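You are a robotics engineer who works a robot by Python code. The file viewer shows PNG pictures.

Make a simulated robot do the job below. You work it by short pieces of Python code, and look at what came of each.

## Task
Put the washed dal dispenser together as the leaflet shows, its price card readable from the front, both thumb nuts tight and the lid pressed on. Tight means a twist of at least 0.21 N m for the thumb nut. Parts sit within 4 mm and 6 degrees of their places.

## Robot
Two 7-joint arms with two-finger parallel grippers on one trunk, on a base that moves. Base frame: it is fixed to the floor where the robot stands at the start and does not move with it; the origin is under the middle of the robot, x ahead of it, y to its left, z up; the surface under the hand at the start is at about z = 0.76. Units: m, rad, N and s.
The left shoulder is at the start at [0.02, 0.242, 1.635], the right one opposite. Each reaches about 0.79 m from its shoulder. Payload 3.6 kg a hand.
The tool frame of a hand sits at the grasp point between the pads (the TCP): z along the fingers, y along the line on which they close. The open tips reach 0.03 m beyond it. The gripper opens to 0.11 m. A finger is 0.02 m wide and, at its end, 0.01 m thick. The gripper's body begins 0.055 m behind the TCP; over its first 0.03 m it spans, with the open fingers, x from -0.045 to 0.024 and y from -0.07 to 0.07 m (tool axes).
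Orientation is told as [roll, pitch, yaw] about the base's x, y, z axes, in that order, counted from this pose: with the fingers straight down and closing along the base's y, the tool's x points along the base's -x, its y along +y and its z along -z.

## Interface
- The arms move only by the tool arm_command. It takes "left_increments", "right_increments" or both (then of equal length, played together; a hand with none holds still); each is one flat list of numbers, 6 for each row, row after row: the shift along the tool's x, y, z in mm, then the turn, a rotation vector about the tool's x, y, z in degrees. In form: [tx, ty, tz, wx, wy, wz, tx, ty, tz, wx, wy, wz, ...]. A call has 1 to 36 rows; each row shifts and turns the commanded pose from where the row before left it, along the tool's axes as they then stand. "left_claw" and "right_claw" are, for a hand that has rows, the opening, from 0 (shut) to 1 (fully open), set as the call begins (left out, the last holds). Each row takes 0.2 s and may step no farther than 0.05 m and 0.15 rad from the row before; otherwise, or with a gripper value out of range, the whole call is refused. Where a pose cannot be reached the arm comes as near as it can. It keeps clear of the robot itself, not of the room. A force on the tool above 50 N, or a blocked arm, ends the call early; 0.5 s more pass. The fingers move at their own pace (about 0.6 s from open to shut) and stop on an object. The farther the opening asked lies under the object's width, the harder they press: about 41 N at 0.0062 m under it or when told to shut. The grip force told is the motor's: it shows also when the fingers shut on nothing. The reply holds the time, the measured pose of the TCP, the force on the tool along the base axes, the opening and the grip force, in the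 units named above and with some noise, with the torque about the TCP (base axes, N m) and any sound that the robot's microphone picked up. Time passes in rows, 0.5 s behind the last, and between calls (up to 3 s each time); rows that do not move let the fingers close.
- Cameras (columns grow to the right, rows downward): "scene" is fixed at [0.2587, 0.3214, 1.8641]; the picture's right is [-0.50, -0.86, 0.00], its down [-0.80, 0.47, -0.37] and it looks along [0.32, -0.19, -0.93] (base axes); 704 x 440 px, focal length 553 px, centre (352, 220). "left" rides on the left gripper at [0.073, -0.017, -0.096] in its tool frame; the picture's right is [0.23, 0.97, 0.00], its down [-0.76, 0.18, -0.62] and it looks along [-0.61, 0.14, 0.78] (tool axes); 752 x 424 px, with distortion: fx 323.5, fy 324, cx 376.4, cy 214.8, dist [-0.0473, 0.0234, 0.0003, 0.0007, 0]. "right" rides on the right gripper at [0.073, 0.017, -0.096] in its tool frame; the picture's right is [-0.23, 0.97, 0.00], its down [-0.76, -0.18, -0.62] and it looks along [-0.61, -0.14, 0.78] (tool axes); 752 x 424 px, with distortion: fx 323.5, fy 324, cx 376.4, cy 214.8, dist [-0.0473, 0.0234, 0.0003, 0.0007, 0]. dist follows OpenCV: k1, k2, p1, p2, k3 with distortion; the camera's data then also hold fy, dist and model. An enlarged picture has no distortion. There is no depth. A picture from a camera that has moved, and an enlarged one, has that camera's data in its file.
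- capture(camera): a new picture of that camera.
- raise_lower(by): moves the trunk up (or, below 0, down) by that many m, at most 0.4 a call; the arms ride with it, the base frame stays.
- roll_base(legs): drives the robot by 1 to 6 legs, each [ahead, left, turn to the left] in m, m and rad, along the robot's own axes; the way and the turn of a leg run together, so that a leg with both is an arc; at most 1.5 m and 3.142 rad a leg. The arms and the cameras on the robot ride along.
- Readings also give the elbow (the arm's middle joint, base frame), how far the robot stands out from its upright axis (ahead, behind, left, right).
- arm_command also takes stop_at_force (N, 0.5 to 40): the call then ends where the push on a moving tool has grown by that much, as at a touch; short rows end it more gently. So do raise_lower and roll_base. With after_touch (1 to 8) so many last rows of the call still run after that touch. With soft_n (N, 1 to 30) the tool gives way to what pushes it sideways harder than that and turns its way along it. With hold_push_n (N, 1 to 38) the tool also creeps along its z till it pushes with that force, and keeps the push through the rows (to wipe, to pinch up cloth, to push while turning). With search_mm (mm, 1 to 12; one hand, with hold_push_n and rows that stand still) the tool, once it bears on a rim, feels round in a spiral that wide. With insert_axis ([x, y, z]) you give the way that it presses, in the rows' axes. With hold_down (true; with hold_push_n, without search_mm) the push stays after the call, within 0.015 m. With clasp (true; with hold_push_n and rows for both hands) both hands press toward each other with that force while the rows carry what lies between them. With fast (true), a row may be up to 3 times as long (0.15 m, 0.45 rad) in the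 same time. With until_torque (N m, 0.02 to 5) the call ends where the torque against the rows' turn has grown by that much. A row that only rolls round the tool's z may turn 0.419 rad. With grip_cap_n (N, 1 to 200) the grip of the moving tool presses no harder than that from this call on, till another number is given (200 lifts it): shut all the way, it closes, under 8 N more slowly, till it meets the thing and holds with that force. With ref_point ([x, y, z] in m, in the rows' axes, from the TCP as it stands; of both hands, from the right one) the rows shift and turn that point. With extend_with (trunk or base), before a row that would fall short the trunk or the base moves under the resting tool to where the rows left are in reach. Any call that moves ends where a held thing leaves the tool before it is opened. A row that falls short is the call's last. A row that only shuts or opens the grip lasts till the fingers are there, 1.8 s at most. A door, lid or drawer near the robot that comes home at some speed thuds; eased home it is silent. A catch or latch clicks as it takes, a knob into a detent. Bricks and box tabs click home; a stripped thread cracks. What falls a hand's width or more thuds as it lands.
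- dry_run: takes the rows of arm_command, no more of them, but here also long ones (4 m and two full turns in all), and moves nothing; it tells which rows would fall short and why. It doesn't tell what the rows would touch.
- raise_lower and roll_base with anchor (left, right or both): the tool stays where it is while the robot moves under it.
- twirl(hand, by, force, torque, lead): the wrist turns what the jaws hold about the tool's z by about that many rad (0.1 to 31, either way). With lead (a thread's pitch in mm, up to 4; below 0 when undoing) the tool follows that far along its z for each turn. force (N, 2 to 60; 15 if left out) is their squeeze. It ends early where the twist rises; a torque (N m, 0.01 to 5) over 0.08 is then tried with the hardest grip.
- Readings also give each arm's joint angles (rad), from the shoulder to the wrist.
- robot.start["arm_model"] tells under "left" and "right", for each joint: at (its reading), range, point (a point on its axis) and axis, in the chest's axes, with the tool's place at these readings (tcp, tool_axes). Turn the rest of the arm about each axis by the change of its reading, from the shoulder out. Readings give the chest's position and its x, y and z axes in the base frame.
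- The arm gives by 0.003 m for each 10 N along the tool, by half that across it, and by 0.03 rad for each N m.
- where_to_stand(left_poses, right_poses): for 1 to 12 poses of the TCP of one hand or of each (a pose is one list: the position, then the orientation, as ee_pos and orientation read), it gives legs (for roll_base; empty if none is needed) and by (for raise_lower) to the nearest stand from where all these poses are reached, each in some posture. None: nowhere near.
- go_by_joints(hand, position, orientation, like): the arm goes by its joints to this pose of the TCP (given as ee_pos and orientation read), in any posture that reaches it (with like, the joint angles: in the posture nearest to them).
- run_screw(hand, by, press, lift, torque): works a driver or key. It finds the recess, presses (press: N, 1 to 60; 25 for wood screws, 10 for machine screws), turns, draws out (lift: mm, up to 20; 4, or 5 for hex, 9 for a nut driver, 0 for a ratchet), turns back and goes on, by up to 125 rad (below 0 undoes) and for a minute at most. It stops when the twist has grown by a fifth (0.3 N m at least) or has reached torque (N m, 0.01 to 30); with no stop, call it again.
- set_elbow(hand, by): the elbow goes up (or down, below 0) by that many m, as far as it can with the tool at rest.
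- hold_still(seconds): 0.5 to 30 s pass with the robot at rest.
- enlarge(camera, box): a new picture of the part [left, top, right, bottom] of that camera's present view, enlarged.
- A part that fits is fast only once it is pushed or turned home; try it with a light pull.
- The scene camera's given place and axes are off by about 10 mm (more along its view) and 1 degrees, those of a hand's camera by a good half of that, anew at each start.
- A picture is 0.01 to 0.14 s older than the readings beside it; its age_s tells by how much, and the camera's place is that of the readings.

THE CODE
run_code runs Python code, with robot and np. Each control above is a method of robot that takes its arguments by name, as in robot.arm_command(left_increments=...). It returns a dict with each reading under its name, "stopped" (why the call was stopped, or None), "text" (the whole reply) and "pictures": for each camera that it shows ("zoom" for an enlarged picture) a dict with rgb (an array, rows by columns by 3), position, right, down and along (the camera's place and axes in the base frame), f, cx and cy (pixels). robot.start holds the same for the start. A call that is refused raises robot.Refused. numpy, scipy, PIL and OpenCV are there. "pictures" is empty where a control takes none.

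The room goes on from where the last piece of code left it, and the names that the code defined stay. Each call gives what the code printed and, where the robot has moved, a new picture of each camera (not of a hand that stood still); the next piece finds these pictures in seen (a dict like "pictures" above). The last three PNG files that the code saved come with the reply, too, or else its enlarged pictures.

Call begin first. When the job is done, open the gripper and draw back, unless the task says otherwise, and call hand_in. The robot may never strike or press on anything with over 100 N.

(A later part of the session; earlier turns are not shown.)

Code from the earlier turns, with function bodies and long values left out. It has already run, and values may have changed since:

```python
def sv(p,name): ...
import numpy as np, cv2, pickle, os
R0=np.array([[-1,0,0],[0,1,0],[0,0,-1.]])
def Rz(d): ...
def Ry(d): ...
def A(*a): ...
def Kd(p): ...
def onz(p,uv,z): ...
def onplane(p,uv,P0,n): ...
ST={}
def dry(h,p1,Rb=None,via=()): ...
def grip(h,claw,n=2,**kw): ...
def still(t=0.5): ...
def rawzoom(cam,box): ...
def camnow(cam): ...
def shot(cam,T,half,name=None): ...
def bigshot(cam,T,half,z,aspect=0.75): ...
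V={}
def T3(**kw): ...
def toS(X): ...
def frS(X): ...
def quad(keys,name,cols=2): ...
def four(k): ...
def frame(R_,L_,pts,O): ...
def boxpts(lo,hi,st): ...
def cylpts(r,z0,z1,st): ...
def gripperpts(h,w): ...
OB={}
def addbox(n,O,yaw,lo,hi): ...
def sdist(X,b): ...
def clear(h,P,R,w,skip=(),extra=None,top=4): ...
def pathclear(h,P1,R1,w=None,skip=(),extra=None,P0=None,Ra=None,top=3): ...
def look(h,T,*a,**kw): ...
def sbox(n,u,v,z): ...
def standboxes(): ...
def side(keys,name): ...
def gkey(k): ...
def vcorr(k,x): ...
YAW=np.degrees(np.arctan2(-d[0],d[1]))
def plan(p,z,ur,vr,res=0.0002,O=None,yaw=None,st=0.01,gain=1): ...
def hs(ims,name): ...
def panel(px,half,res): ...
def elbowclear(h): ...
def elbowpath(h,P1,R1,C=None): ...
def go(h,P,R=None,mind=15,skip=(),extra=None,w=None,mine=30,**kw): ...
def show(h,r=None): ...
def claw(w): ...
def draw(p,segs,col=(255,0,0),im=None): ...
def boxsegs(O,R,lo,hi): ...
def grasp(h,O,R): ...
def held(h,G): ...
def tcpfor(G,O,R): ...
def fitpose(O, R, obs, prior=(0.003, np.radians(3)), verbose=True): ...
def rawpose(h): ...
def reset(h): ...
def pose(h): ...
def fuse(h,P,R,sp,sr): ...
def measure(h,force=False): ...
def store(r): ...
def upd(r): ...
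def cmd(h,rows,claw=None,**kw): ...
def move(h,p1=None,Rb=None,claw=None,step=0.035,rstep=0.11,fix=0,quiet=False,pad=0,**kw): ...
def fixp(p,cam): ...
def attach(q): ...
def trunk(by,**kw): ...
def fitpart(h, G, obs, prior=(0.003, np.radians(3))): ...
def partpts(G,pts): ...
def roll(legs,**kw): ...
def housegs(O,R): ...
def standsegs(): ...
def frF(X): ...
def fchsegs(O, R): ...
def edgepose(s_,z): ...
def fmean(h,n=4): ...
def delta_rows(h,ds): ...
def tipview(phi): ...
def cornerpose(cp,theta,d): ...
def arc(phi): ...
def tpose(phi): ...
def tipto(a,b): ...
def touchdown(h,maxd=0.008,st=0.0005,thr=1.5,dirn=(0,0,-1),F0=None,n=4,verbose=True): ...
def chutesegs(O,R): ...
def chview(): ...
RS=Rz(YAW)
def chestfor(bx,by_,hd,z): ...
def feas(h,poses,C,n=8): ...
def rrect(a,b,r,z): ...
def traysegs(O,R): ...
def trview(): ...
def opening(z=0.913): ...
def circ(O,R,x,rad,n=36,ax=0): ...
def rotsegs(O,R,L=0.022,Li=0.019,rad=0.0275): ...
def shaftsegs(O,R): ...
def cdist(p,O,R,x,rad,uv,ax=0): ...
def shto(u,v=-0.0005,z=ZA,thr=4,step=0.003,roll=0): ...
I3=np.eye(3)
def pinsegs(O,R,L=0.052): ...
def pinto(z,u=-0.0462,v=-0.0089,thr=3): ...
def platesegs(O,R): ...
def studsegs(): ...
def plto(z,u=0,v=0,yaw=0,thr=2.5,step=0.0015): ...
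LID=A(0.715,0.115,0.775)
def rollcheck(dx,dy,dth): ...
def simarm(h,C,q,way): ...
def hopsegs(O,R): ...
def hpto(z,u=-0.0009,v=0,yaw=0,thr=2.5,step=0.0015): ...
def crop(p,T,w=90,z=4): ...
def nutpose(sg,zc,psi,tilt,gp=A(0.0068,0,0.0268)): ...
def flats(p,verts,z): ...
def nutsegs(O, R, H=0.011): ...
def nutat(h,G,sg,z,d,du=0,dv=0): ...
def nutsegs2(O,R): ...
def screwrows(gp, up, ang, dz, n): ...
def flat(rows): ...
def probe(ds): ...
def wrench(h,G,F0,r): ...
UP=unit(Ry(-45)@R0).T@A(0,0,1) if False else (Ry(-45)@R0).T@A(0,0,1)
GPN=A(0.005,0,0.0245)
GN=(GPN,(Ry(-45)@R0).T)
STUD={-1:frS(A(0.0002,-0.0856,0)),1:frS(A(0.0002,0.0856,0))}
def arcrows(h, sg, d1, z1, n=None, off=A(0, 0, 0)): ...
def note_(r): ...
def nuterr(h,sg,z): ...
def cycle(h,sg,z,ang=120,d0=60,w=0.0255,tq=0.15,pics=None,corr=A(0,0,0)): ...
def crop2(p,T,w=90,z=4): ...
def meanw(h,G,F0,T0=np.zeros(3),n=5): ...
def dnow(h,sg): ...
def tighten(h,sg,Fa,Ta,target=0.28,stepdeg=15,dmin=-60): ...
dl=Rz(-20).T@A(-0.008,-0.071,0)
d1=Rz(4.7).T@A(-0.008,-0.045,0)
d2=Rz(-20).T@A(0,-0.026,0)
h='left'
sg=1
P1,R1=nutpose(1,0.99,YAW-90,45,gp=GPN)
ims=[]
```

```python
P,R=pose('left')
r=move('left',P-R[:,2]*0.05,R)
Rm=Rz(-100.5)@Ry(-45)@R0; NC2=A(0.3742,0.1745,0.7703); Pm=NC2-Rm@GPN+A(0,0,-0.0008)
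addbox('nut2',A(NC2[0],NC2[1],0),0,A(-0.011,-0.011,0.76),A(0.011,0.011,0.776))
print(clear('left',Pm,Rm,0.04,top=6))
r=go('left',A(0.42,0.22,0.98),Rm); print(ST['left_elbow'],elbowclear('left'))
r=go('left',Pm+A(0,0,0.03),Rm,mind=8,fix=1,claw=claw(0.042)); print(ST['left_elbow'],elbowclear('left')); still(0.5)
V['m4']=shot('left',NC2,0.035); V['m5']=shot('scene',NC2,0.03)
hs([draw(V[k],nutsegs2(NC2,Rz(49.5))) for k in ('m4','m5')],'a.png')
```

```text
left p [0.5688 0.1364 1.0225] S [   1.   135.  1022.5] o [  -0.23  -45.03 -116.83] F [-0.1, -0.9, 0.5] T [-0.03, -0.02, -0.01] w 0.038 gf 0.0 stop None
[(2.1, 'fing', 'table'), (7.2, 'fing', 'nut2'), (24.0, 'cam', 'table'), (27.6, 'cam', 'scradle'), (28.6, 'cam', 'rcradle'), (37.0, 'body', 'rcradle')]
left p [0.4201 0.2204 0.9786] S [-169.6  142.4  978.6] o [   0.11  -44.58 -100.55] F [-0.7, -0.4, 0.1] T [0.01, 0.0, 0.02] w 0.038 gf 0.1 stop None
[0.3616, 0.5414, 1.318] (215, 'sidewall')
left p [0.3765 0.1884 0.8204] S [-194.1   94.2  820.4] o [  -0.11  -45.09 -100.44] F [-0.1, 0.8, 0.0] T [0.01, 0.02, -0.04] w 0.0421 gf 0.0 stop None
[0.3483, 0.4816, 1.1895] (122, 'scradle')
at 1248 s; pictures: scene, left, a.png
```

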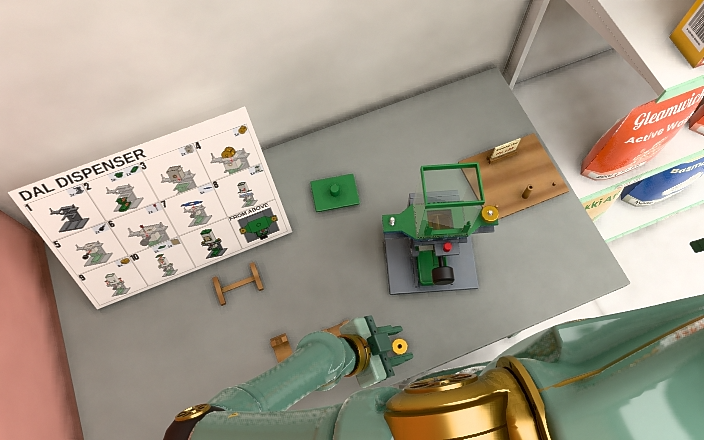

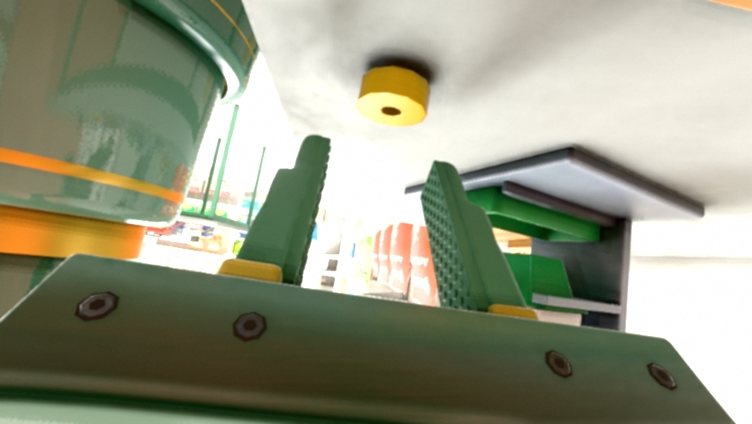

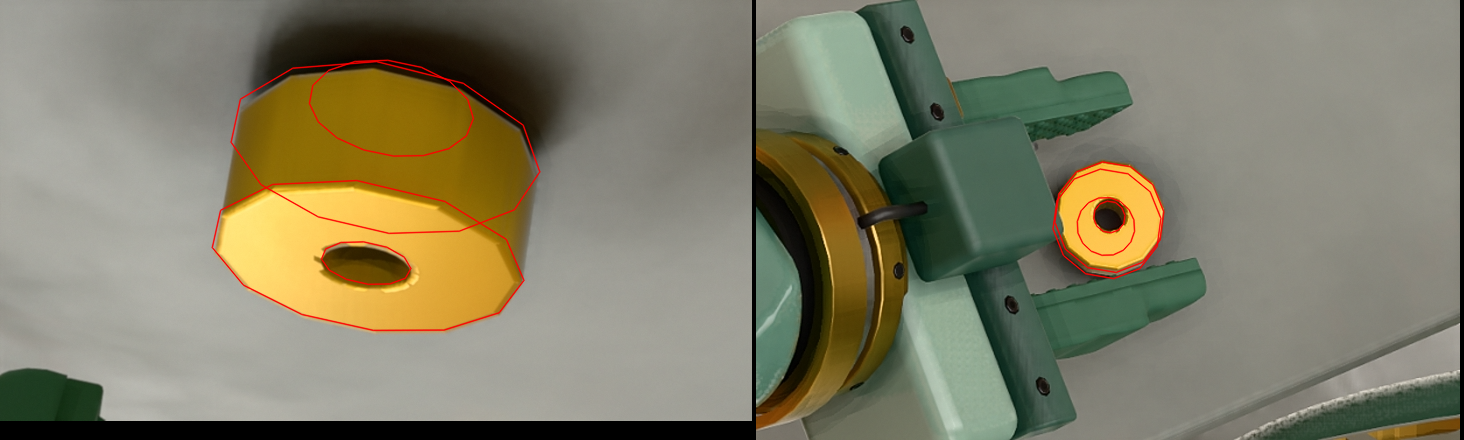

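```python
OB.pop('nut2',None)
r=move('left',Pm,Rm,step=0.004,stop_at_force=3); assert not r['stopped']
r=grip('left',claw(0.024),4); assert r['left_grasp_force']>12
P,R=pose('left'); O=NC2.copy(); O=O-R[:,1]*((O-P)@R[:,1])
Gn2=grasp('left',O,Rz(-100.5)); print(Gn2[0])
r=move('left',P+A(0,0,0.03),R,step=0.008)
V['m6']=shot('left',held('left',Gn2)[0],0.03); i1=draw(V['m6'],nutsegs2(*held('left',Gn2)))
exn2=partpts(Gn2,boxpts(A(-0.012,-0.012,-0.0105),A(0.012,0.012,0.0055),0.008))
Pt,Rt=tcpfor(Gn2,A(0.46,0.18,0.95),Rz(-105))
r=go('left',Pt,Rt,extra=exn2,mind=10,step=0.025)
Pt,Rt=tcpfor(Gn2,STUD[1]+A(0,0.015,0.992),Rz(YAW-90))
r=go('left',Pt,Rt,extra=exn2,mind=8,step=0.02)
Pt,Rt=tcpfor(Gn2,STUD[1]+A(0,0,0.98),Rz(YAW-90))
r=move('left',Pt,Rt,step=0.008)
Pt,Rt=tcpfor(Gn2,STUD[1]+A(0,0,0.9738),Rz(YAW-90))
r=move('left',Pt,Rt,step=0.003,pad=2)
O_,R_=held('left',Gn2); print(toS(O_))
V['m7']=shot('left',O_+A(0,0,-0.005),0.03); V['m8']=shot('scene',O_,0.02)
tip=circ(STUD[1]+A(0,0,0.960),I3,0,0.003,16,ax=2)
hs([i1,draw(V['m7'],nutsegs2(O_,R_)+tip)],'a.png')
q=crop2(V['m8'],O_,80,4); sv({'rgb':draw(q,nutsegs(O_,R_))},'b.png')
```

```text
left p [0.377  0.1879 0.7905] S [-193.4   94.   790.5] o [  -0.17  -45.15 -100.44] F [-0.1, -1.1, -0.3] T [0.02, 0.03, -0.02] w 0.0421 gf 0.1 stop None
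left p [0.377  0.1879 0.7905] S [-193.4   94.   790.5] o [  -0.11  -45.03 -100.32] F [0.0, 1.3, 0.0] T [0.01, -0.02, 0.04] w 0.0282 gf 24.3 stop None
   > left_mean force: [0.11, -0.12, 0.26]
[ 0.0046 -0.      0.0239]
left p [0.3768 0.1878 0.8203] S [-193.5   93.8  820.3] o [  -0.11  -45.03 -100.32] F [0.5, -0.9, -0.8] T [0.04, -0.01, 0.01] w 0.0282 gf 23.7 stop None
left p [0.4645 0.193  0.9701] S [-117.7  138.2  970.1] o [  -0.11  -44.92 -104.91] F [0.0, -0.1, -1.7] T [0.01, -0.02, 0.02] w 0.0282 gf 24.0 stop None
left p [0.5517 0.1197 1.012 ] S [  -6.7  112.3 1012. ] o [  -0.11  -44.98 -117.06] F [-1.0, 0.6, -0.7] T [0.01, -0.02, 0.01] w 0.0282 gf 24.5 stop None
left p [0.5518 0.1051 1.    ] S [  -0.    99.3 1000. ] o [  -0.11  -44.98 -117.06] F [-0.5, 0.1, -1.7] T [0.0, 0.0, -0.03] w 0.0282 gf 24.2 stop None
left p [0.5517 0.1052 0.9942] S [ -0.1  99.4 994.2] o [  -0.11  -44.98 -117.06] F [-0.1, -0.1, -1.0] T [0.0, 0.0, 0.01] w 0.0282 gf 24.6 stop None
   > left_mean force: [0.15, 0.06, -1.13]
[-0.0002  0.0857  0.974 ]
at 1258 s; pictures: scene, left, a.png, b.png
```

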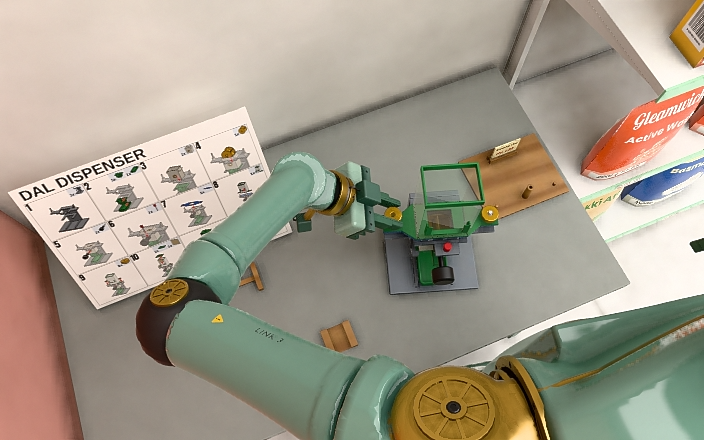

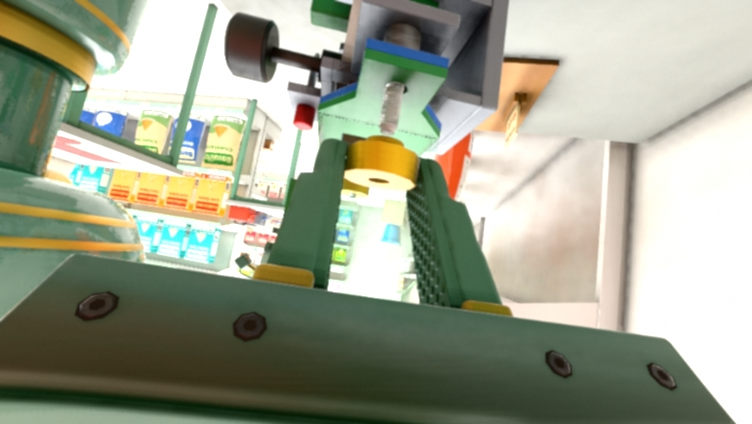

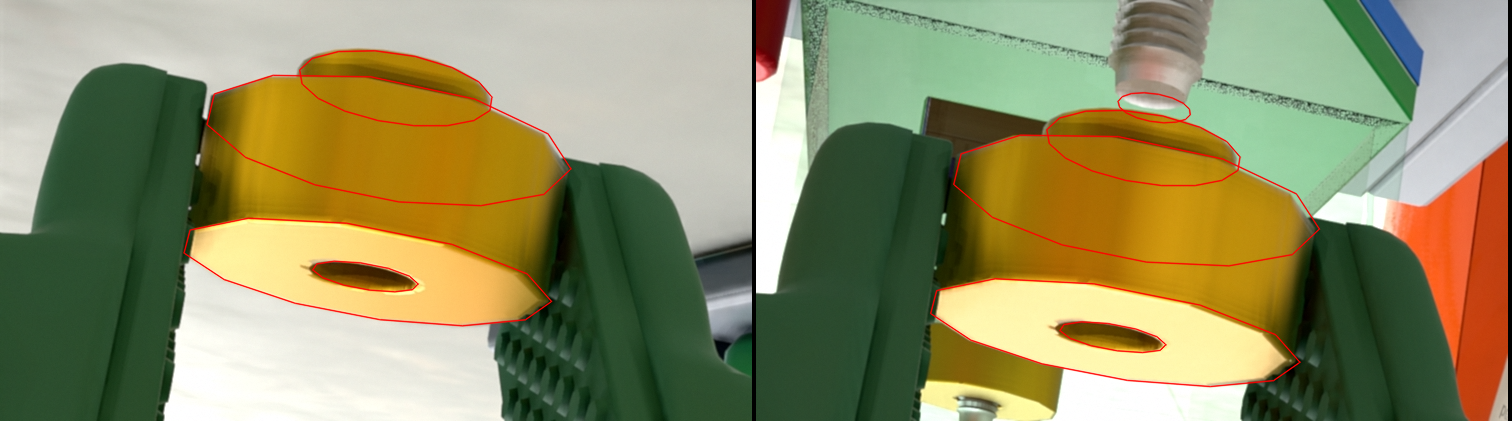

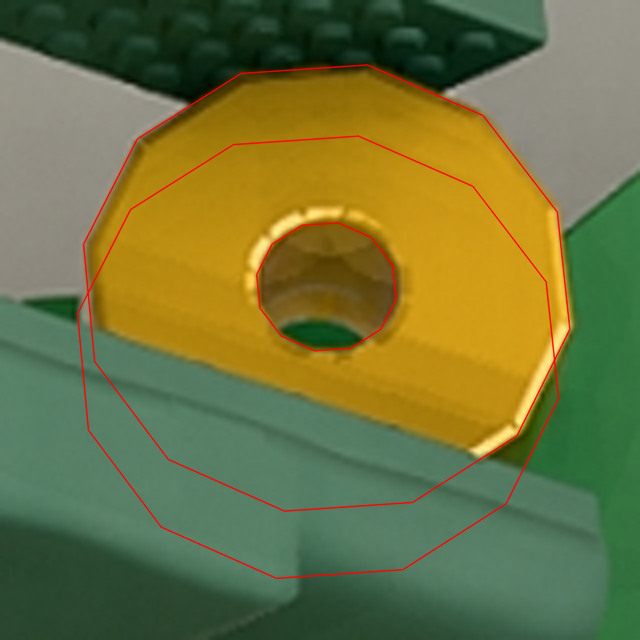

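```python
F0=fmean('left',3)
d,F=touchdown('left',maxd=0.0075,st=0.0015,thr=1.5,F0=F0,n=3)
if F[2]<1.5 and np.linalg.norm(F)<3.7:
    d,F=touchdown('left',maxd=0.016,st=0.001,thr=2.0,F0=F0,n=3)
O_,R_=held('left',Gn2); print(toS(O_))
V['m7']=shot('left',O_+A(0,0,-0.005),0.03); V['m8']=shot('scene',O_,0.02)
hs([draw(V['m7'],nutsegs2(O_,R_)),crop2(V['m8'],O_,70,3)['rgb']],'a.png')
```

```text
1.5:[ 0.2 -0.1  0. ] 3.0:[-0.1 -0.1 -0.1] 4.5:[-0.1  0.2 -0.2] 6.0:[ 0.4  0.2 -0.3] 7.5:[0.2 0.2 0. ]
left p [0.5518 0.1048 0.987 ] S [  0.1  99.1 987. ] o [  -0.11  -44.98 -117.06] F [-0.4, 0.1, -0.7] T [0.02, 0.01, 0.02] w 0.0282 gf 24.0 stop None
1.0:[-0.1  0.1  0.1] 2.0:[ 0.6 -0.2  0.1] 3.0:[0.2 0.2 0. ] 4.0:[ 0.   0.  -0.2] 5.0:[0.4 0.3 0.2] 6.0:[ 0.4 -0.2 -0.1] 7.0:[ 0.3  0.1 -0. ] 8.0:[ 0.2 -0.1  0.1] 9.0:[0.1 0.1 0. ] 10.0:[-0.   0.1  0.2] 11.0:[-0.2 -0.2  0.1] 12.0:[-0.8 -0.3  0.3] 13.0:[-1.6 -0.   4.2]
left p [0.552  0.1049 0.9743] S [  0.2  99.3 974.3] o [   0.06  -44.98 -117.11] F [-1.6, 1.1, 3.1] T [-0.02, 0.06, -0.02] w 0.0281 gf 23.2 stop None
[0.0001 0.0856 0.9541]
at 1275 s; pictures: scene, left, a.png
```

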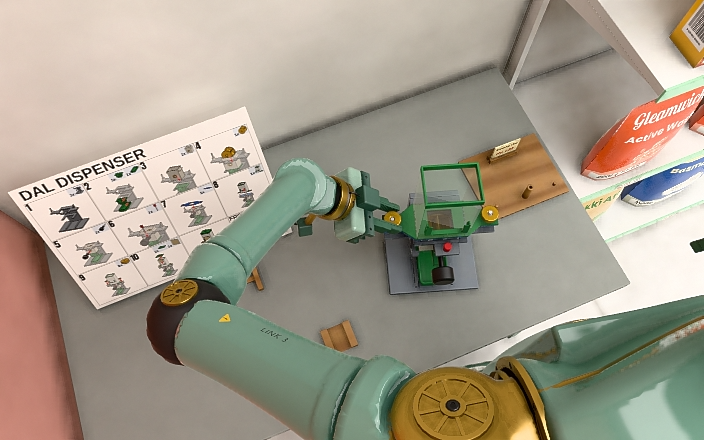

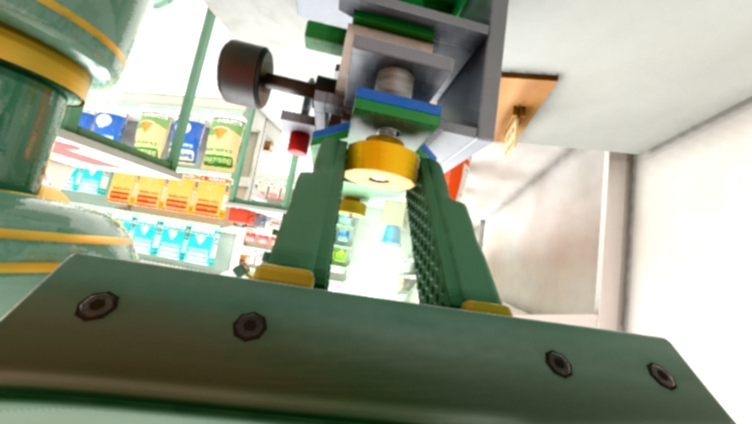

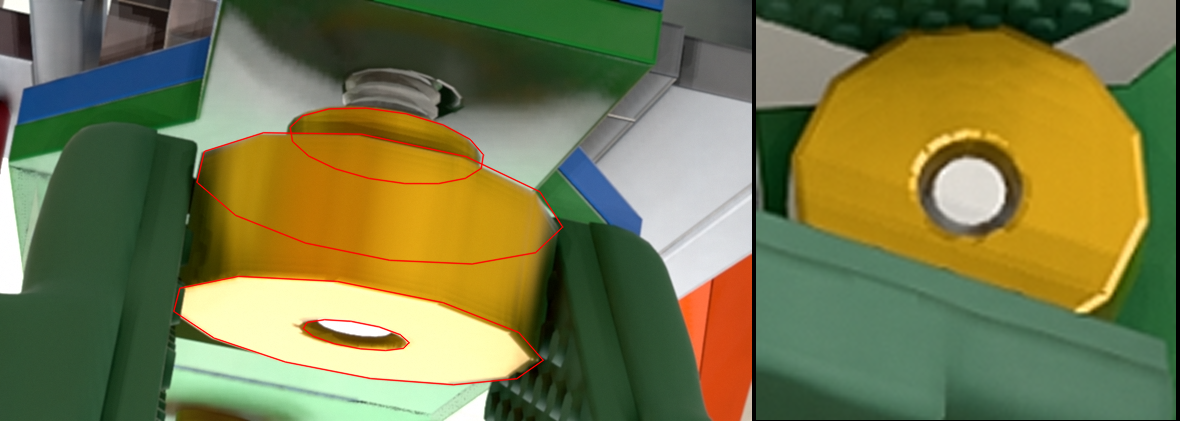

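```python
r=cmd('left',screwrows(Gn2[0],UP,-60,-0.0002,8)+[[0]*6]*3,until_torque=0.2)
F,T=wrench('left',Gn2,F0,r); print((F@RS).round(1),T.round(2),r['stopped'])
pics=[]; z=0.9547
for k in range(5):
    r,F,T=cycle('left',1,z,pics=pics,tq=0.15); z-=0.00042
    if r['stopped'] or np.linalg.norm(F)>8: break
pics.append(fixp(rawzoom('left',[312,105,452,184]),'left'))
hs([p['rgb'][:,180:620] for p in (pics[0],pics[1],pics[-2],pics[-1])],'a.png')
```

```text
[-1.9  1.3  1.6] [0.   0.01 0.02] None
z 954.7 err [array([-0.9, -1.6,  0.1]), array([ 1. ,  0.3, -0.1])] grip F [1.  2.4 0.9] end F [ 1.7  4.2 -0.2] Tz 0.01 d -60 w 0.0289 24.2 103 None []
z 954.3 err [array([0.5, 0.2, 0.9])] grip F [1.3 1.  0. ] end F [1.  4.5 0.2] Tz -0.00 d -60 w 0.0276 12.3 102 None []
z 953.9 err [array([1.1, 1.4, 0.1]), array([-0.4, -0.3,  0.5])] grip F [ 0.7 -0.2  0.5] end F [-6.1 -1.3  0.1] Tz 0.04 d -60 w 0.0291 19.8 102 None []
z 953.4 err [array([-1.4, -1.2, -0.4]), array([ 0. , -0.4,  0.4])] grip F [0.1 0.3 0.4] end F [0.1 0.9 0.2] Tz 0.00 d -60 w 0.029 23.9 102 None []
z 953.0 err [array([ 0.8, -1.6, -0.2]), array([-0.2, -0.3, -0.2])] grip F [-0.2  1.6  0.8] end F [-2.6  2.3  0.4] Tz 0.04 d -60 w 0.0275 12.8 102 None []
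at 1332 s; pictures: scene, left, a.png
```

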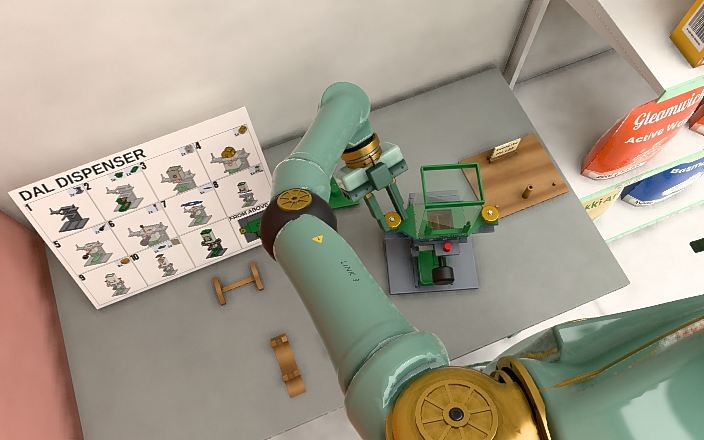

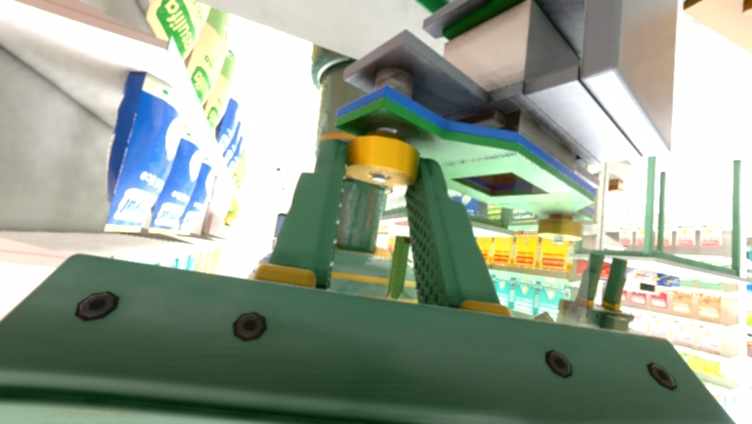

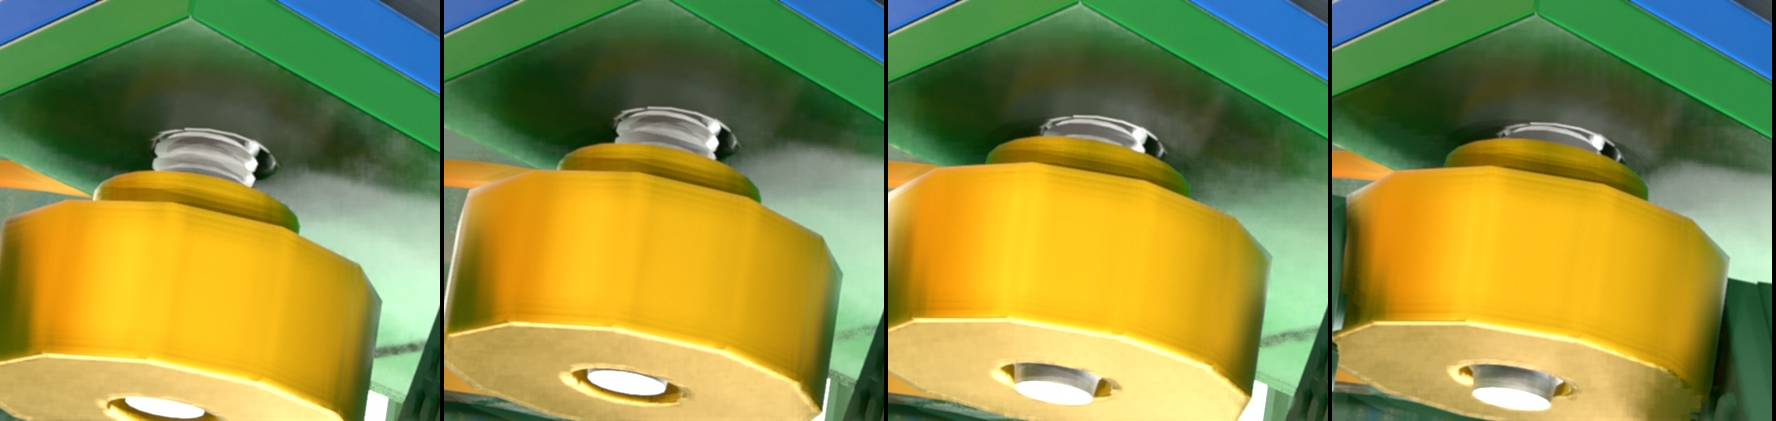

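```python
pics=[]
for k in range(7):
    r,F,T=cycle('left',1,max(z,0.9503),pics=pics,tq=0.14); z-=0.00042
    if r['stopped'] or np.linalg.norm(F)>8.5: break
pics.append(fixp(rawzoom('left',[312,115,452,194]),'left'))
hs([p['rgb'][:,180:620] for p in pics[-4:]],'a.png')
```

```text
z 952.6 err [array([-0.1, -1.4,  0.3]), array([-0.2,  0.3, -0.4])] grip F [2.  1.5 0.9] end F [-1.5  1.6  0.2] Tz 0.01 d -60 w 0.0288 20.0 103 None []
z 952.2 err [array([ 0.9, -0.3,  0.6])] grip F [0.7 2.  0.6] end F [4.1 1.9 0.1] Tz 0.04 d -60 w 0.0289 22.7 102 None []
z 951.8 err [array([ 1.7, -0.8,  0.8]), array([ 0.5,  0.6, -0.5])] grip F [ 1.4  1.5 -0.2] end F [-1.   1.4  0.4] Tz -0.04 d -60 w 0.0275 11.8 102 None []
z 951.3 err [array([ 0.2, -0.7, -1.1]), array([0.3, 0. , 0.1])] grip F [1.1 2.5 0.7] end F [-3.   3.1  1. ] Tz -0.01 d -60 w 0.0291 19.2 103 None []
z 950.9 err [array([ 0.6, -2. ,  1. ]), array([-0.4,  0.1,  0. ])] grip F [ 1.1  1.1 -0.1] end F [-6.7  3.  -0.1] Tz 0.00 d -60 w 0.0289 23.1 101 None []
z 950.5 err [array([-2. , -0.2,  0.3]), array([-0.3, -0.3,  0.1])] grip F [-0.4  0.2  0.5] end F [-3.9  2.2  0.3] Tz 0.04 d -60 w 0.0276 12.4 102 None []
z 950.3 err [array([-1.2, -0.1,  0.6]), array([0.3, 0.1, 1.2])] grip F [ 0.8  0.9 -0.1] end F [-1.9  0.6  1.2] Tz -0.05 d -60 w 0.0291 24.0 101 stopped in row 16 (left hand): the torque grew by the amount asked; the commanded pose is now the measured one []
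at 1410 s; pictures: scene, a.png
```

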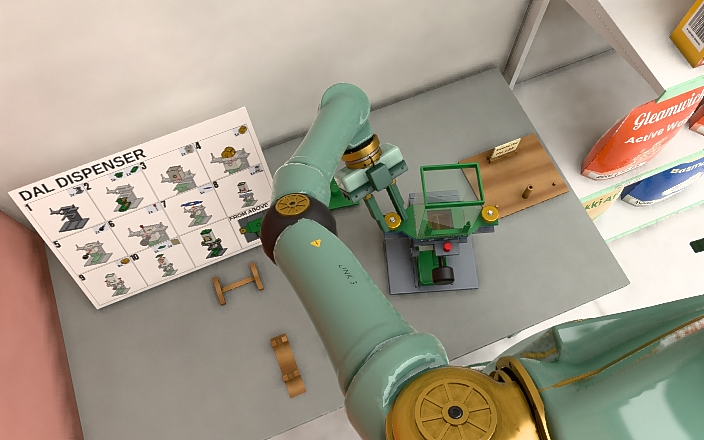

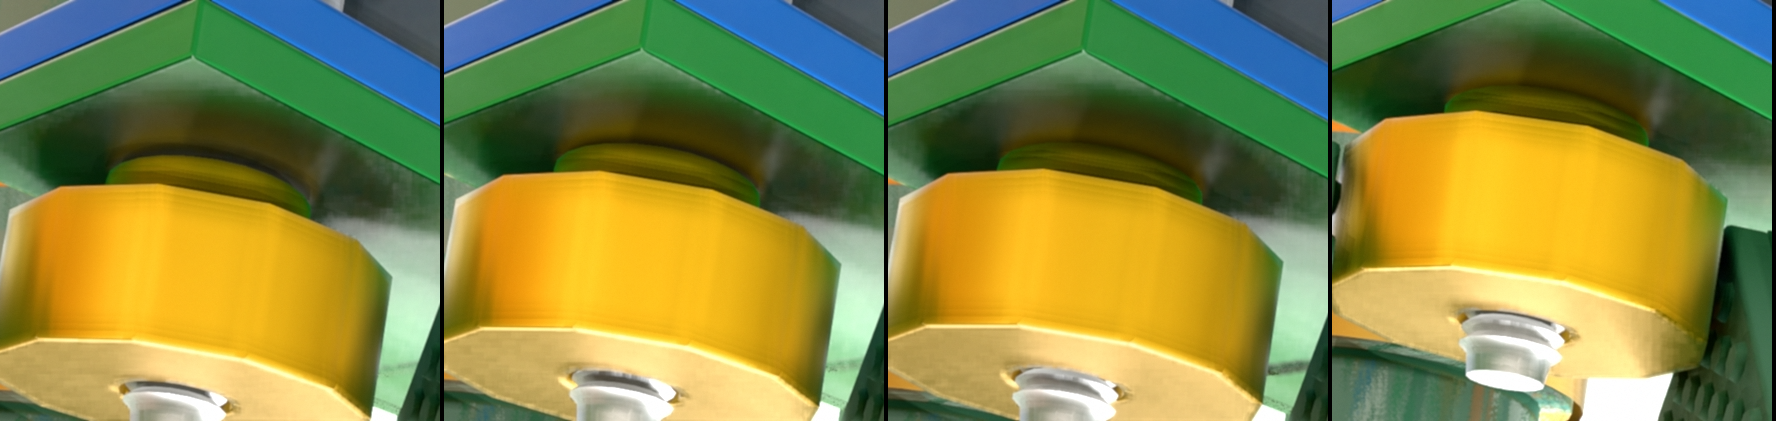

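```python
def regrip(h,sg,z,dd):
    r=cmd(h,[[0]*6]*3,claw(0.038)); reset(h)
    r=cmd(h,arcrows(h,sg,dd,z)+[[0]*6]*3); assert not r['stopped']
    for i in range(2):
        if np.linalg.norm(nuterr(h,sg,z))<0.001: break
        r=cmd(h,arcrows(h,sg,dd,z,n=1)+[[0]*6]*3)
    Fa=fmean(h,5); _,Ta=meanw(h,GN,Fa)
    r=grip(h,claw(0.021),4)
    F,T=meanw(h,GN,Fa,Ta,2); print((F@RS).round(1),T.round(3))
    return Fa,Ta
def tighten(h,sg,Fa,Ta,target=0.33,dmin=-60):
    st=10; T=np.zeros(3)
    while dnow(h,sg)-st>dmin-2:
        r=cmd(h,screwrows(GPN,UP,-st,-0.00125*st/360,2))
        F,T=meanw(h,GN,Fa,Ta,3); print('d %.0f'%dnow(h,sg),(F@RS).round(1),'Tz %.3f'%T[2],ST[h+'_grip_width'],ST[h+'_grasp_force'],r['stopped'],note_(r))
        if T[2]>target or np.linalg.norm(F)>10 or r['stopped']: break
        if T[2]>0.17: st=4
    return T[2]
h='left'; sg=1
Fa,Ta=regrip(h,sg,0.9503,60)
Tz=tighten(h,sg,Fa,Ta)
sv(fixp(rawzoom('left',[300,110,470,206]),'left'),'a.png')
```

```text
left p [0.5386 0.104  0.9709] S [-11.3  92.4 970.9] o [  0.23 -44.86 -57.01] F [2.1, 0.0, 1.9] T [-0.01, 0.03, -0.01] w 0.0283 gf 40.6 stop None
   > left_mean force: [1.15, 0.51, 0.03]
[2.8 0.  1.5] [ 0.09   0.02  -0.028]
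d 50 [2.9 3.6 2.2] Tz 0.104 0.0269 35.1 None []
d 40 [2.2 3.  1.8] Tz 0.131 0.0269 35.3 None []
d 30 [ 1.7  3.2 -1.2] Tz 0.132 0.0269 35.1 None []
d 20 [ 1.   2.9 -0.1] Tz 0.151 0.0269 34.9 None []
d 10 [-0.5  2.3 -1. ] Tz 0.145 0.0269 35.2 None []
d 0 [-1.3  2.5 -0.1] Tz 0.145 0.0269 34.9 None []
d -9 [-0.8  2.6 -2.7] Tz 0.194 0.0269 35.2 None []
d -13 [-2.3  2.7  0.1] Tz 0.184 0.0269 35.3 None []
d -17 [-2.1  2.8 -0.2] Tz 0.190 0.0269 35.3 None []
d -21 [-1.9  3.  -2.9] Tz 0.204 0.0269 35.1 None []
d -25 [-1.8  3.3 -0.6] Tz 0.275 0.0269 35.5 None []
d -29 [-1.3  2.9 -3.1] Tz 0.213 0.0269 35.0 None []
d -33 [-4.2  3.6 -0.3] Tz 0.266 0.0269 35.1 None []
d -37 [-4.7  3.8 -0.1] Tz 0.230 0.0269 35.1 None []
d -41 [-4.1  4.  -0.3] Tz 0.303 0.0269 35.3 None []
d -45 [-3.3  2.1 -0.1] Tz 0.611 0.027 35.2 None []
at 1457 s; pictures: scene, left, a.png
```

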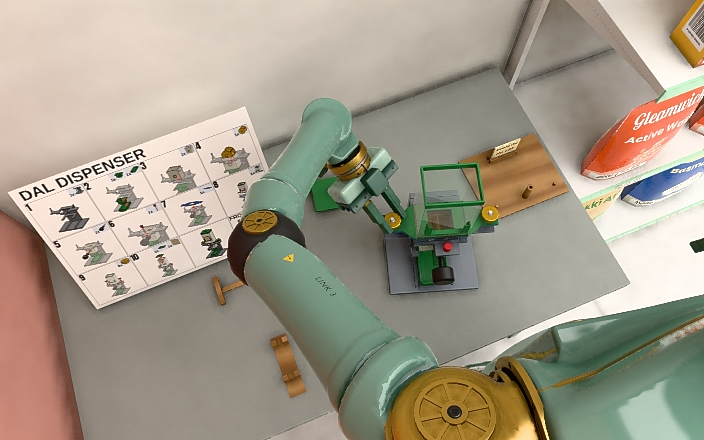

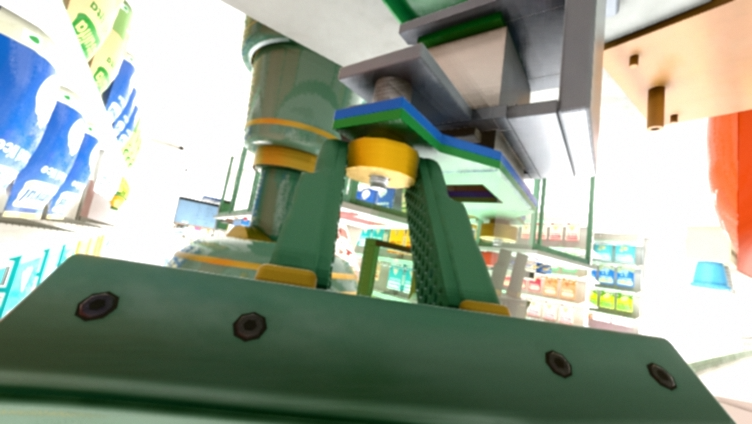

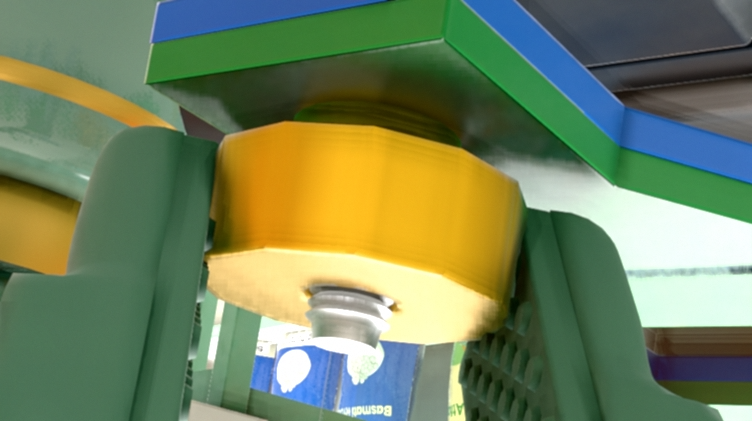

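```python
F,T=meanw(h,GN,Fa,Ta,2); print(F.round(1),T.round(3))
print([k for k in ST.keys()][36:])
r=cmd(h,[[0]*6]*4,claw(0.04)); reset(h)
r=cmd(h,arcrows(h,sg,-10,0.953)+[[0]*6]*2)
P,R=pose(h)
r=move(h,P-R[:,2]*0.04,R,step=0.01)
sbox('s_nutL',(-15,15),(70,101),(938,960))
V['n11']=shot(h,STUD[sg]+A(0,0,0.948),0.03,'a.png')
V['n12']=shot('scene',frS(A(-0.02,0,0.93)),0.14,'b.png')
```

```text
[-1.9  3.4 -0.4] [-0.065 -0.032  0.648]
['stopped in row 11 (left hand)', 'stopped in row 2 (right hand)', 'stopped in row 3 (right hand)', 'stopped in row 16 (right hand)', 'stopped in row 16 (left hand)']
left p [0.5719 0.1245 1.0035] S [   9.1  125.7 1003.5] o [  -0.06  -45.21 -127.94] F [-0.1, -0.1, -0.2] T [-0.02, 0.0, -0.02] w 0.0401 gf 0.1 stop None
at 1463 s; pictures: scene, left, a.png, b.png
```

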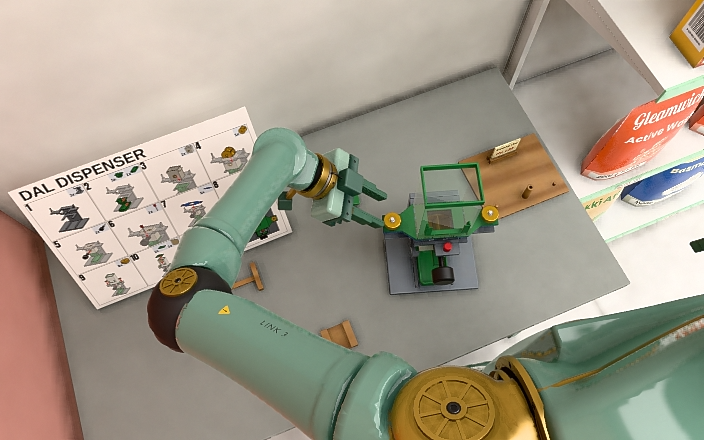

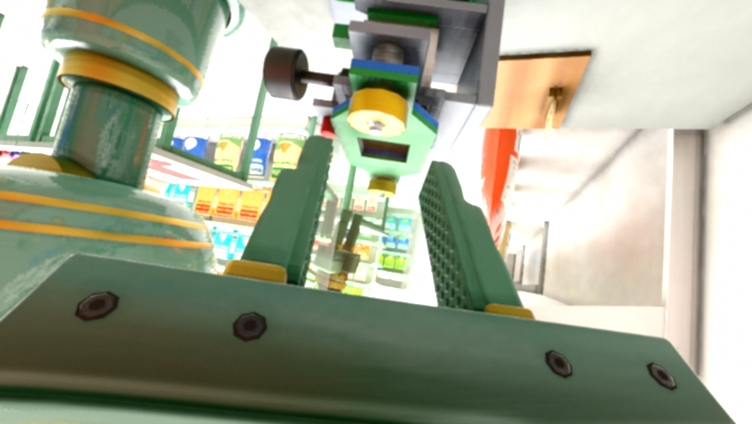

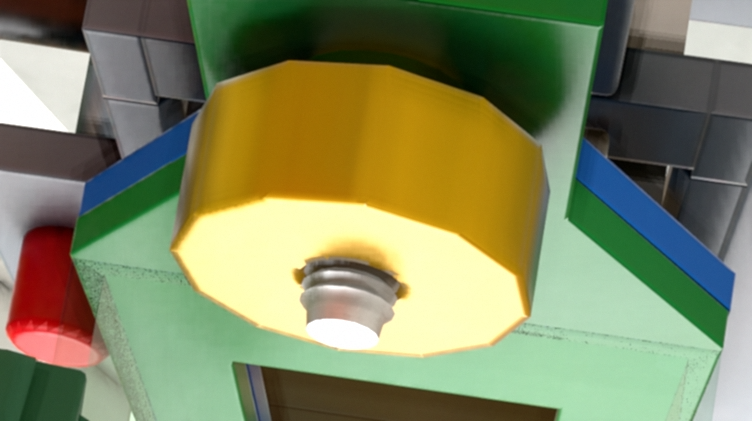

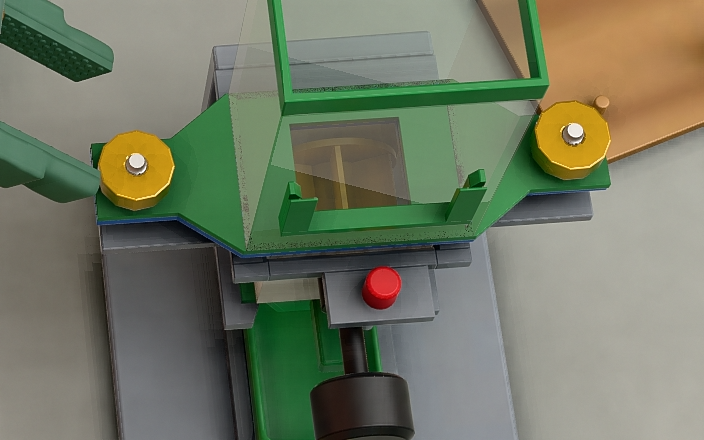

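```python
HOL=frS(A(-0.037,0,1.005))
r=go('left',frS(A(-0.05,0.14,1.05)),Rz(YAW-85)@Ry(-45)@R0,claw=1.0,mind=12); still(0.5)
V['c1']=shot('left',HOL+A(0,0,0.0),0.05,'c1.png')
r=go('left',frS(A(-0.04,0.12,1.14)),Rz(YAW-60)@Ry(-15)@R0,mind=12)
r=go('left',frS(A(0.0,0.0,1.135)),Rz(YAW)@Ry(4)@R0,mind=12); still(0.5)
V['c2']=shot('left',HOL,0.05,'c2.png')
V['c2b']=shot('left',frS(A(0,0,1.08)),0.075,'c3.png')
```

```text
left p [0.5252 0.1637 1.0497] S [ -50.3  139.6 1049.7] o [   0.4   -44.92 -112.47] F [-0.7, 0.1, -0.7] T [0.01, -0.03, 0.02] w 0.1099 gf 0.0 stop None
left p [0.5259 0.1419 1.1407] S [ -39.8  120.4 1140.7] o [  0.46 -14.84 -87.03] F [-0.7, -0.9, 0.3] T [-0.02, 0.02, -0.02] w 0.1099 gf 0.1 stop None
left p [0.5068 0.0168 1.1343] S [  -0.1    0.3 1134.3] o [  0.34   3.9  -26.7 ] F [-0.1, -0.1, -0.7] T [0.04, 0.01, 0.01] w 0.1099 gf 0.0 stop None
at 1469 s; pictures: scene, left, c1.png, c2.png, c3.png
```

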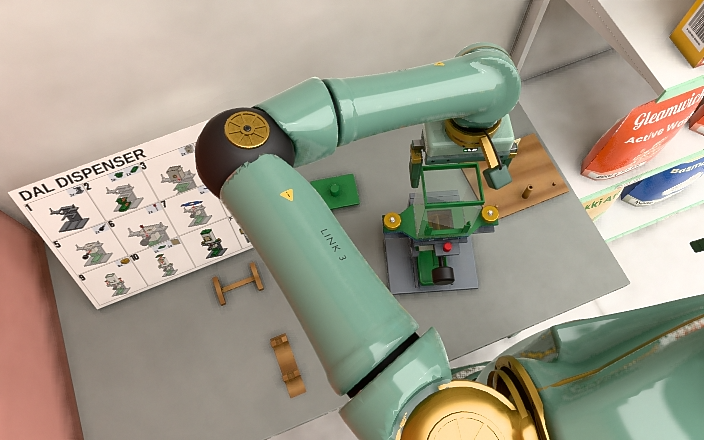

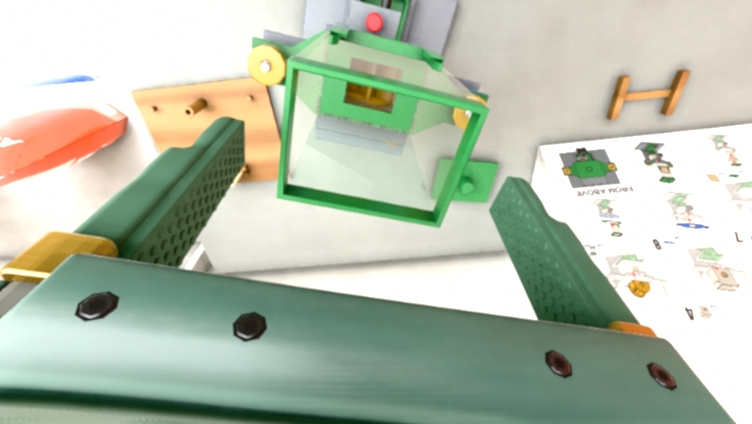

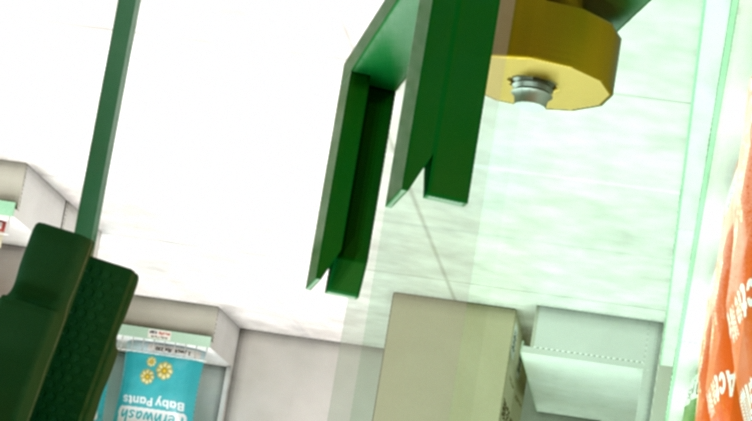

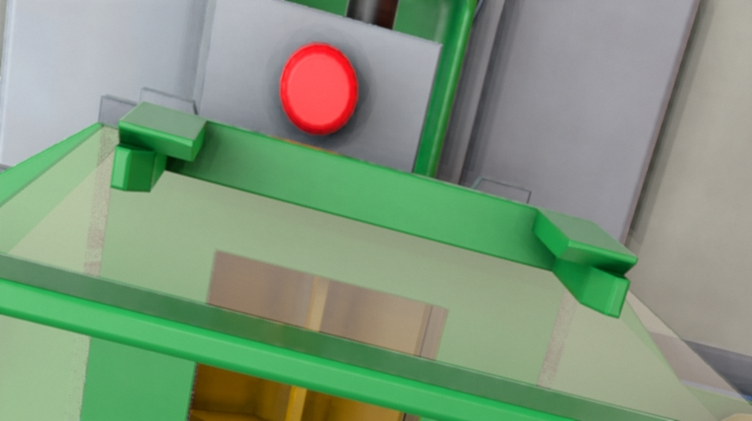

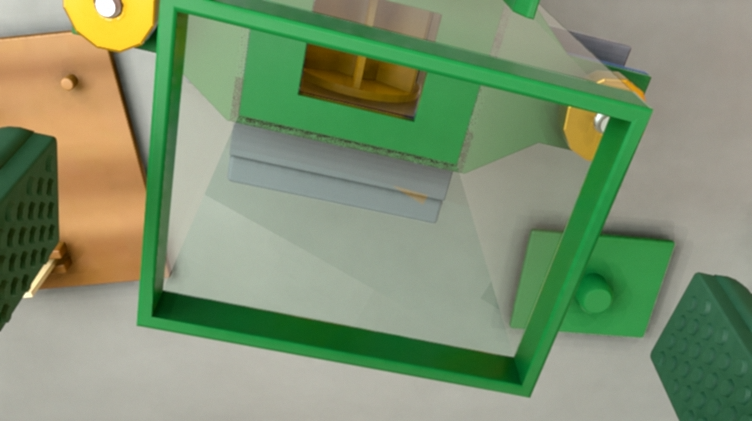

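```python
Vn=RS[:,1]
for name,uv,v in [('lip tip',(386,206),0.036),('chamfer foot',(432,155),0.036),('guide top front',(424,198),0.036),('guide top back',(467,204),0.036),('far lip tip',(307,288),-0.036),('far guide f',(325,293),-0.036),('far guide b',(360,297),-0.036),('far chamfer foot',(344,248),-0.033),('floor f',(369,80),-0.032),('floor b',(394,92),-0.032)]:
    print(name,(toS(onplane(V['c1'],uv,frS(A(0,v,0)),Vn))*1000).round(1))
for name,uv,z in [('lipR out',(119,126),1.0102),('lipR in',(195,146),1.0102),('lipL in',(563,236),1.0102),('lipL out',(638,260),1.0102),('guideR',(110,188),1.0105),('guideR in',(126,191),1.0105),('guideL in',(606,315),1.0105),('guideL',(620,318),1.0105),('guideR low',(151,191),1.0025),('guideL low',(579,300),1.0025),('floorR',(165,169),0.9788),('floorL',(553,271),0.9788)]:
    print(name,(toS(onz(V['c2'],uv,z))*1000).round(1))
for uv in [(137,325),(530,397),(651,110),(153,316),(517,381),(631,121),(180,12)]: print(uv,(toS(onz(V['c2b'],uv,1.0835))*1000).round(1))
```

```text
lip tip [ -42.    36.  1013.1]
chamfer foot [ -37.7   36.  1006. ]
guide top front [ -37.8   36.  1011.2]
guide top back [ -32.7   36.  1010.8]
far lip tip [ -40.3  -36.  1010.3]
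far guide f [ -37.4  -36.  1010.5]
far guide b [ -32.  -36. 1010.]
far chamfer foot [ -36.1  -33.  1003.7]
floor f [-36.9 -32.  977.5]
floor b [-32.8 -32.  978.5]
lipR out [ -40.7  -35.8 1010.2]
lipR in [ -40.6  -25.7 1010.2]
lipL in [ -41.3   25.1 1010.2]
lipL out [ -40.7   36.1 1010.2]
guideR [ -33.3  -35.9 1010.5]
guideR in [ -33.4  -33.8 1010.5]
guideL in [ -33.1   34.1 1010.5]
guideL [ -33.2   36.1 1010.5]
guideR low [ -33.2  -31.  1002.5]
guideL low [ -33.1   31.5 1002.5]
floorR [-33.7 -30.9 978.8]
floorL [-33.3  31.2 978.8]
(137, 325) [  35.   -45.2 1083.5]
(530, 397) [  35.4   44.9 1083.5]
(651, 110) [ -32.5   44.9 1083.5]
(153, 316) [  32.   -42.  1083.5]
(517, 381) [  31.7   40.4 1083.5]
(631, 121) [ -29.7   42.1 1083.5]
(180, 12) [ -30.   -41.7 1083.5]
at 1469 s; pictures: none, as the robot has not moved
```

```python
r=go('left',A(0.57,0.16,1.13),Rz(-25)@Ry(-10)@R0,mind=12)
for P1,R1 in [(A(0.68,0.15,0.92),Rz(-25)@Ry(-15)@R0),(A(0.66,0.17,0.84),Rz(-40)@Ry(-42)@R0)]:
    print(dry('left',P1,R1),pathclear('left',P1,R1),elbowpath('left',P1,R1))
r=go('left',A(0.66,0.19,1.0),Rz(-25)@Ry(-15)@R0)
r=go('left',A(0.69,0.14,0.91),Rz(-25)@Ry(-15)@R0); still(0.5)
V['d2']=shot('left',LID,0.085,'d2.png')
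r=go('left',A(0.68,0.17,0.835),Rz(-45)@Ry(-42)@R0); still(0.5)
V['d3']=shot('left',LID,0.075,'d3.png')
```

```text
left p [0.5702 0.1606 1.1299] S [  -8.8  157.2 1129.9] o [ -0.52  -9.68 -24.92] F [0.6, 0.0, 0.8] T [0.01, -0.04, 0.0] w 0.1099 gf 0.1 stop None
every row is in reach [(23.4, 'fing', 'leaflet2', 1.0), (33.0, 'fing', 'leaflet', 1.0), (35.5, 'body', 'leaflet2', 1.0)] ((104, 's_hopper', 1.0), array([0.4971, 0.3647, 1.2681]))
every row is in reach [(-4.0, 'fing', 'leaflet', 1.0), (16.2, 'fing', 's_nutL', 0.46), (19.1, 'fing', 's_flange', 0.62)] ((94, 's_nutL', 1.0), array([0.4307, 0.4036, 1.1895]))
left p [0.6602 0.1893 0.9999] S [ 58.4 223.5 999.9] o [  0.06 -14.73 -25.1 ] F [-0.4, -0.1, 0.2] T [0.03, -0.02, 0.03] w 0.1099 gf 0.2 stop None
left p [0.6894 0.1397 0.9099] S [107.  192.6 909.9] o [  0.   -14.84 -25.1 ] F [0.2, 0.8, 0.5] T [-0.02, 0.0, 0.0] w 0.1099 gf 0.1 stop None
Traceback (most recent call last):
  File "code231", line 7, in <module>
    r=go('left',A(0.68,0.17,0.835),Rz(-45)@Ry(-42)@R0); still(0.5)
  File "code40", line 15, in go
    if c and c[0][0]<mind: raise RuntimeError('too close %s'%c)
                           ^^^^^^^^^^^^^^^^^^^^^^^^^^^^^^^^^^^^
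RuntimeError: too close [(-10.7, 'fing', 'leaflet', 1.0), (6.5, 'body', 'leaflet', 1.0), (8.5, 'fing', 'leaflet2', 1.0)]
at 1474 s; pictures: scene, left, d2.png
```

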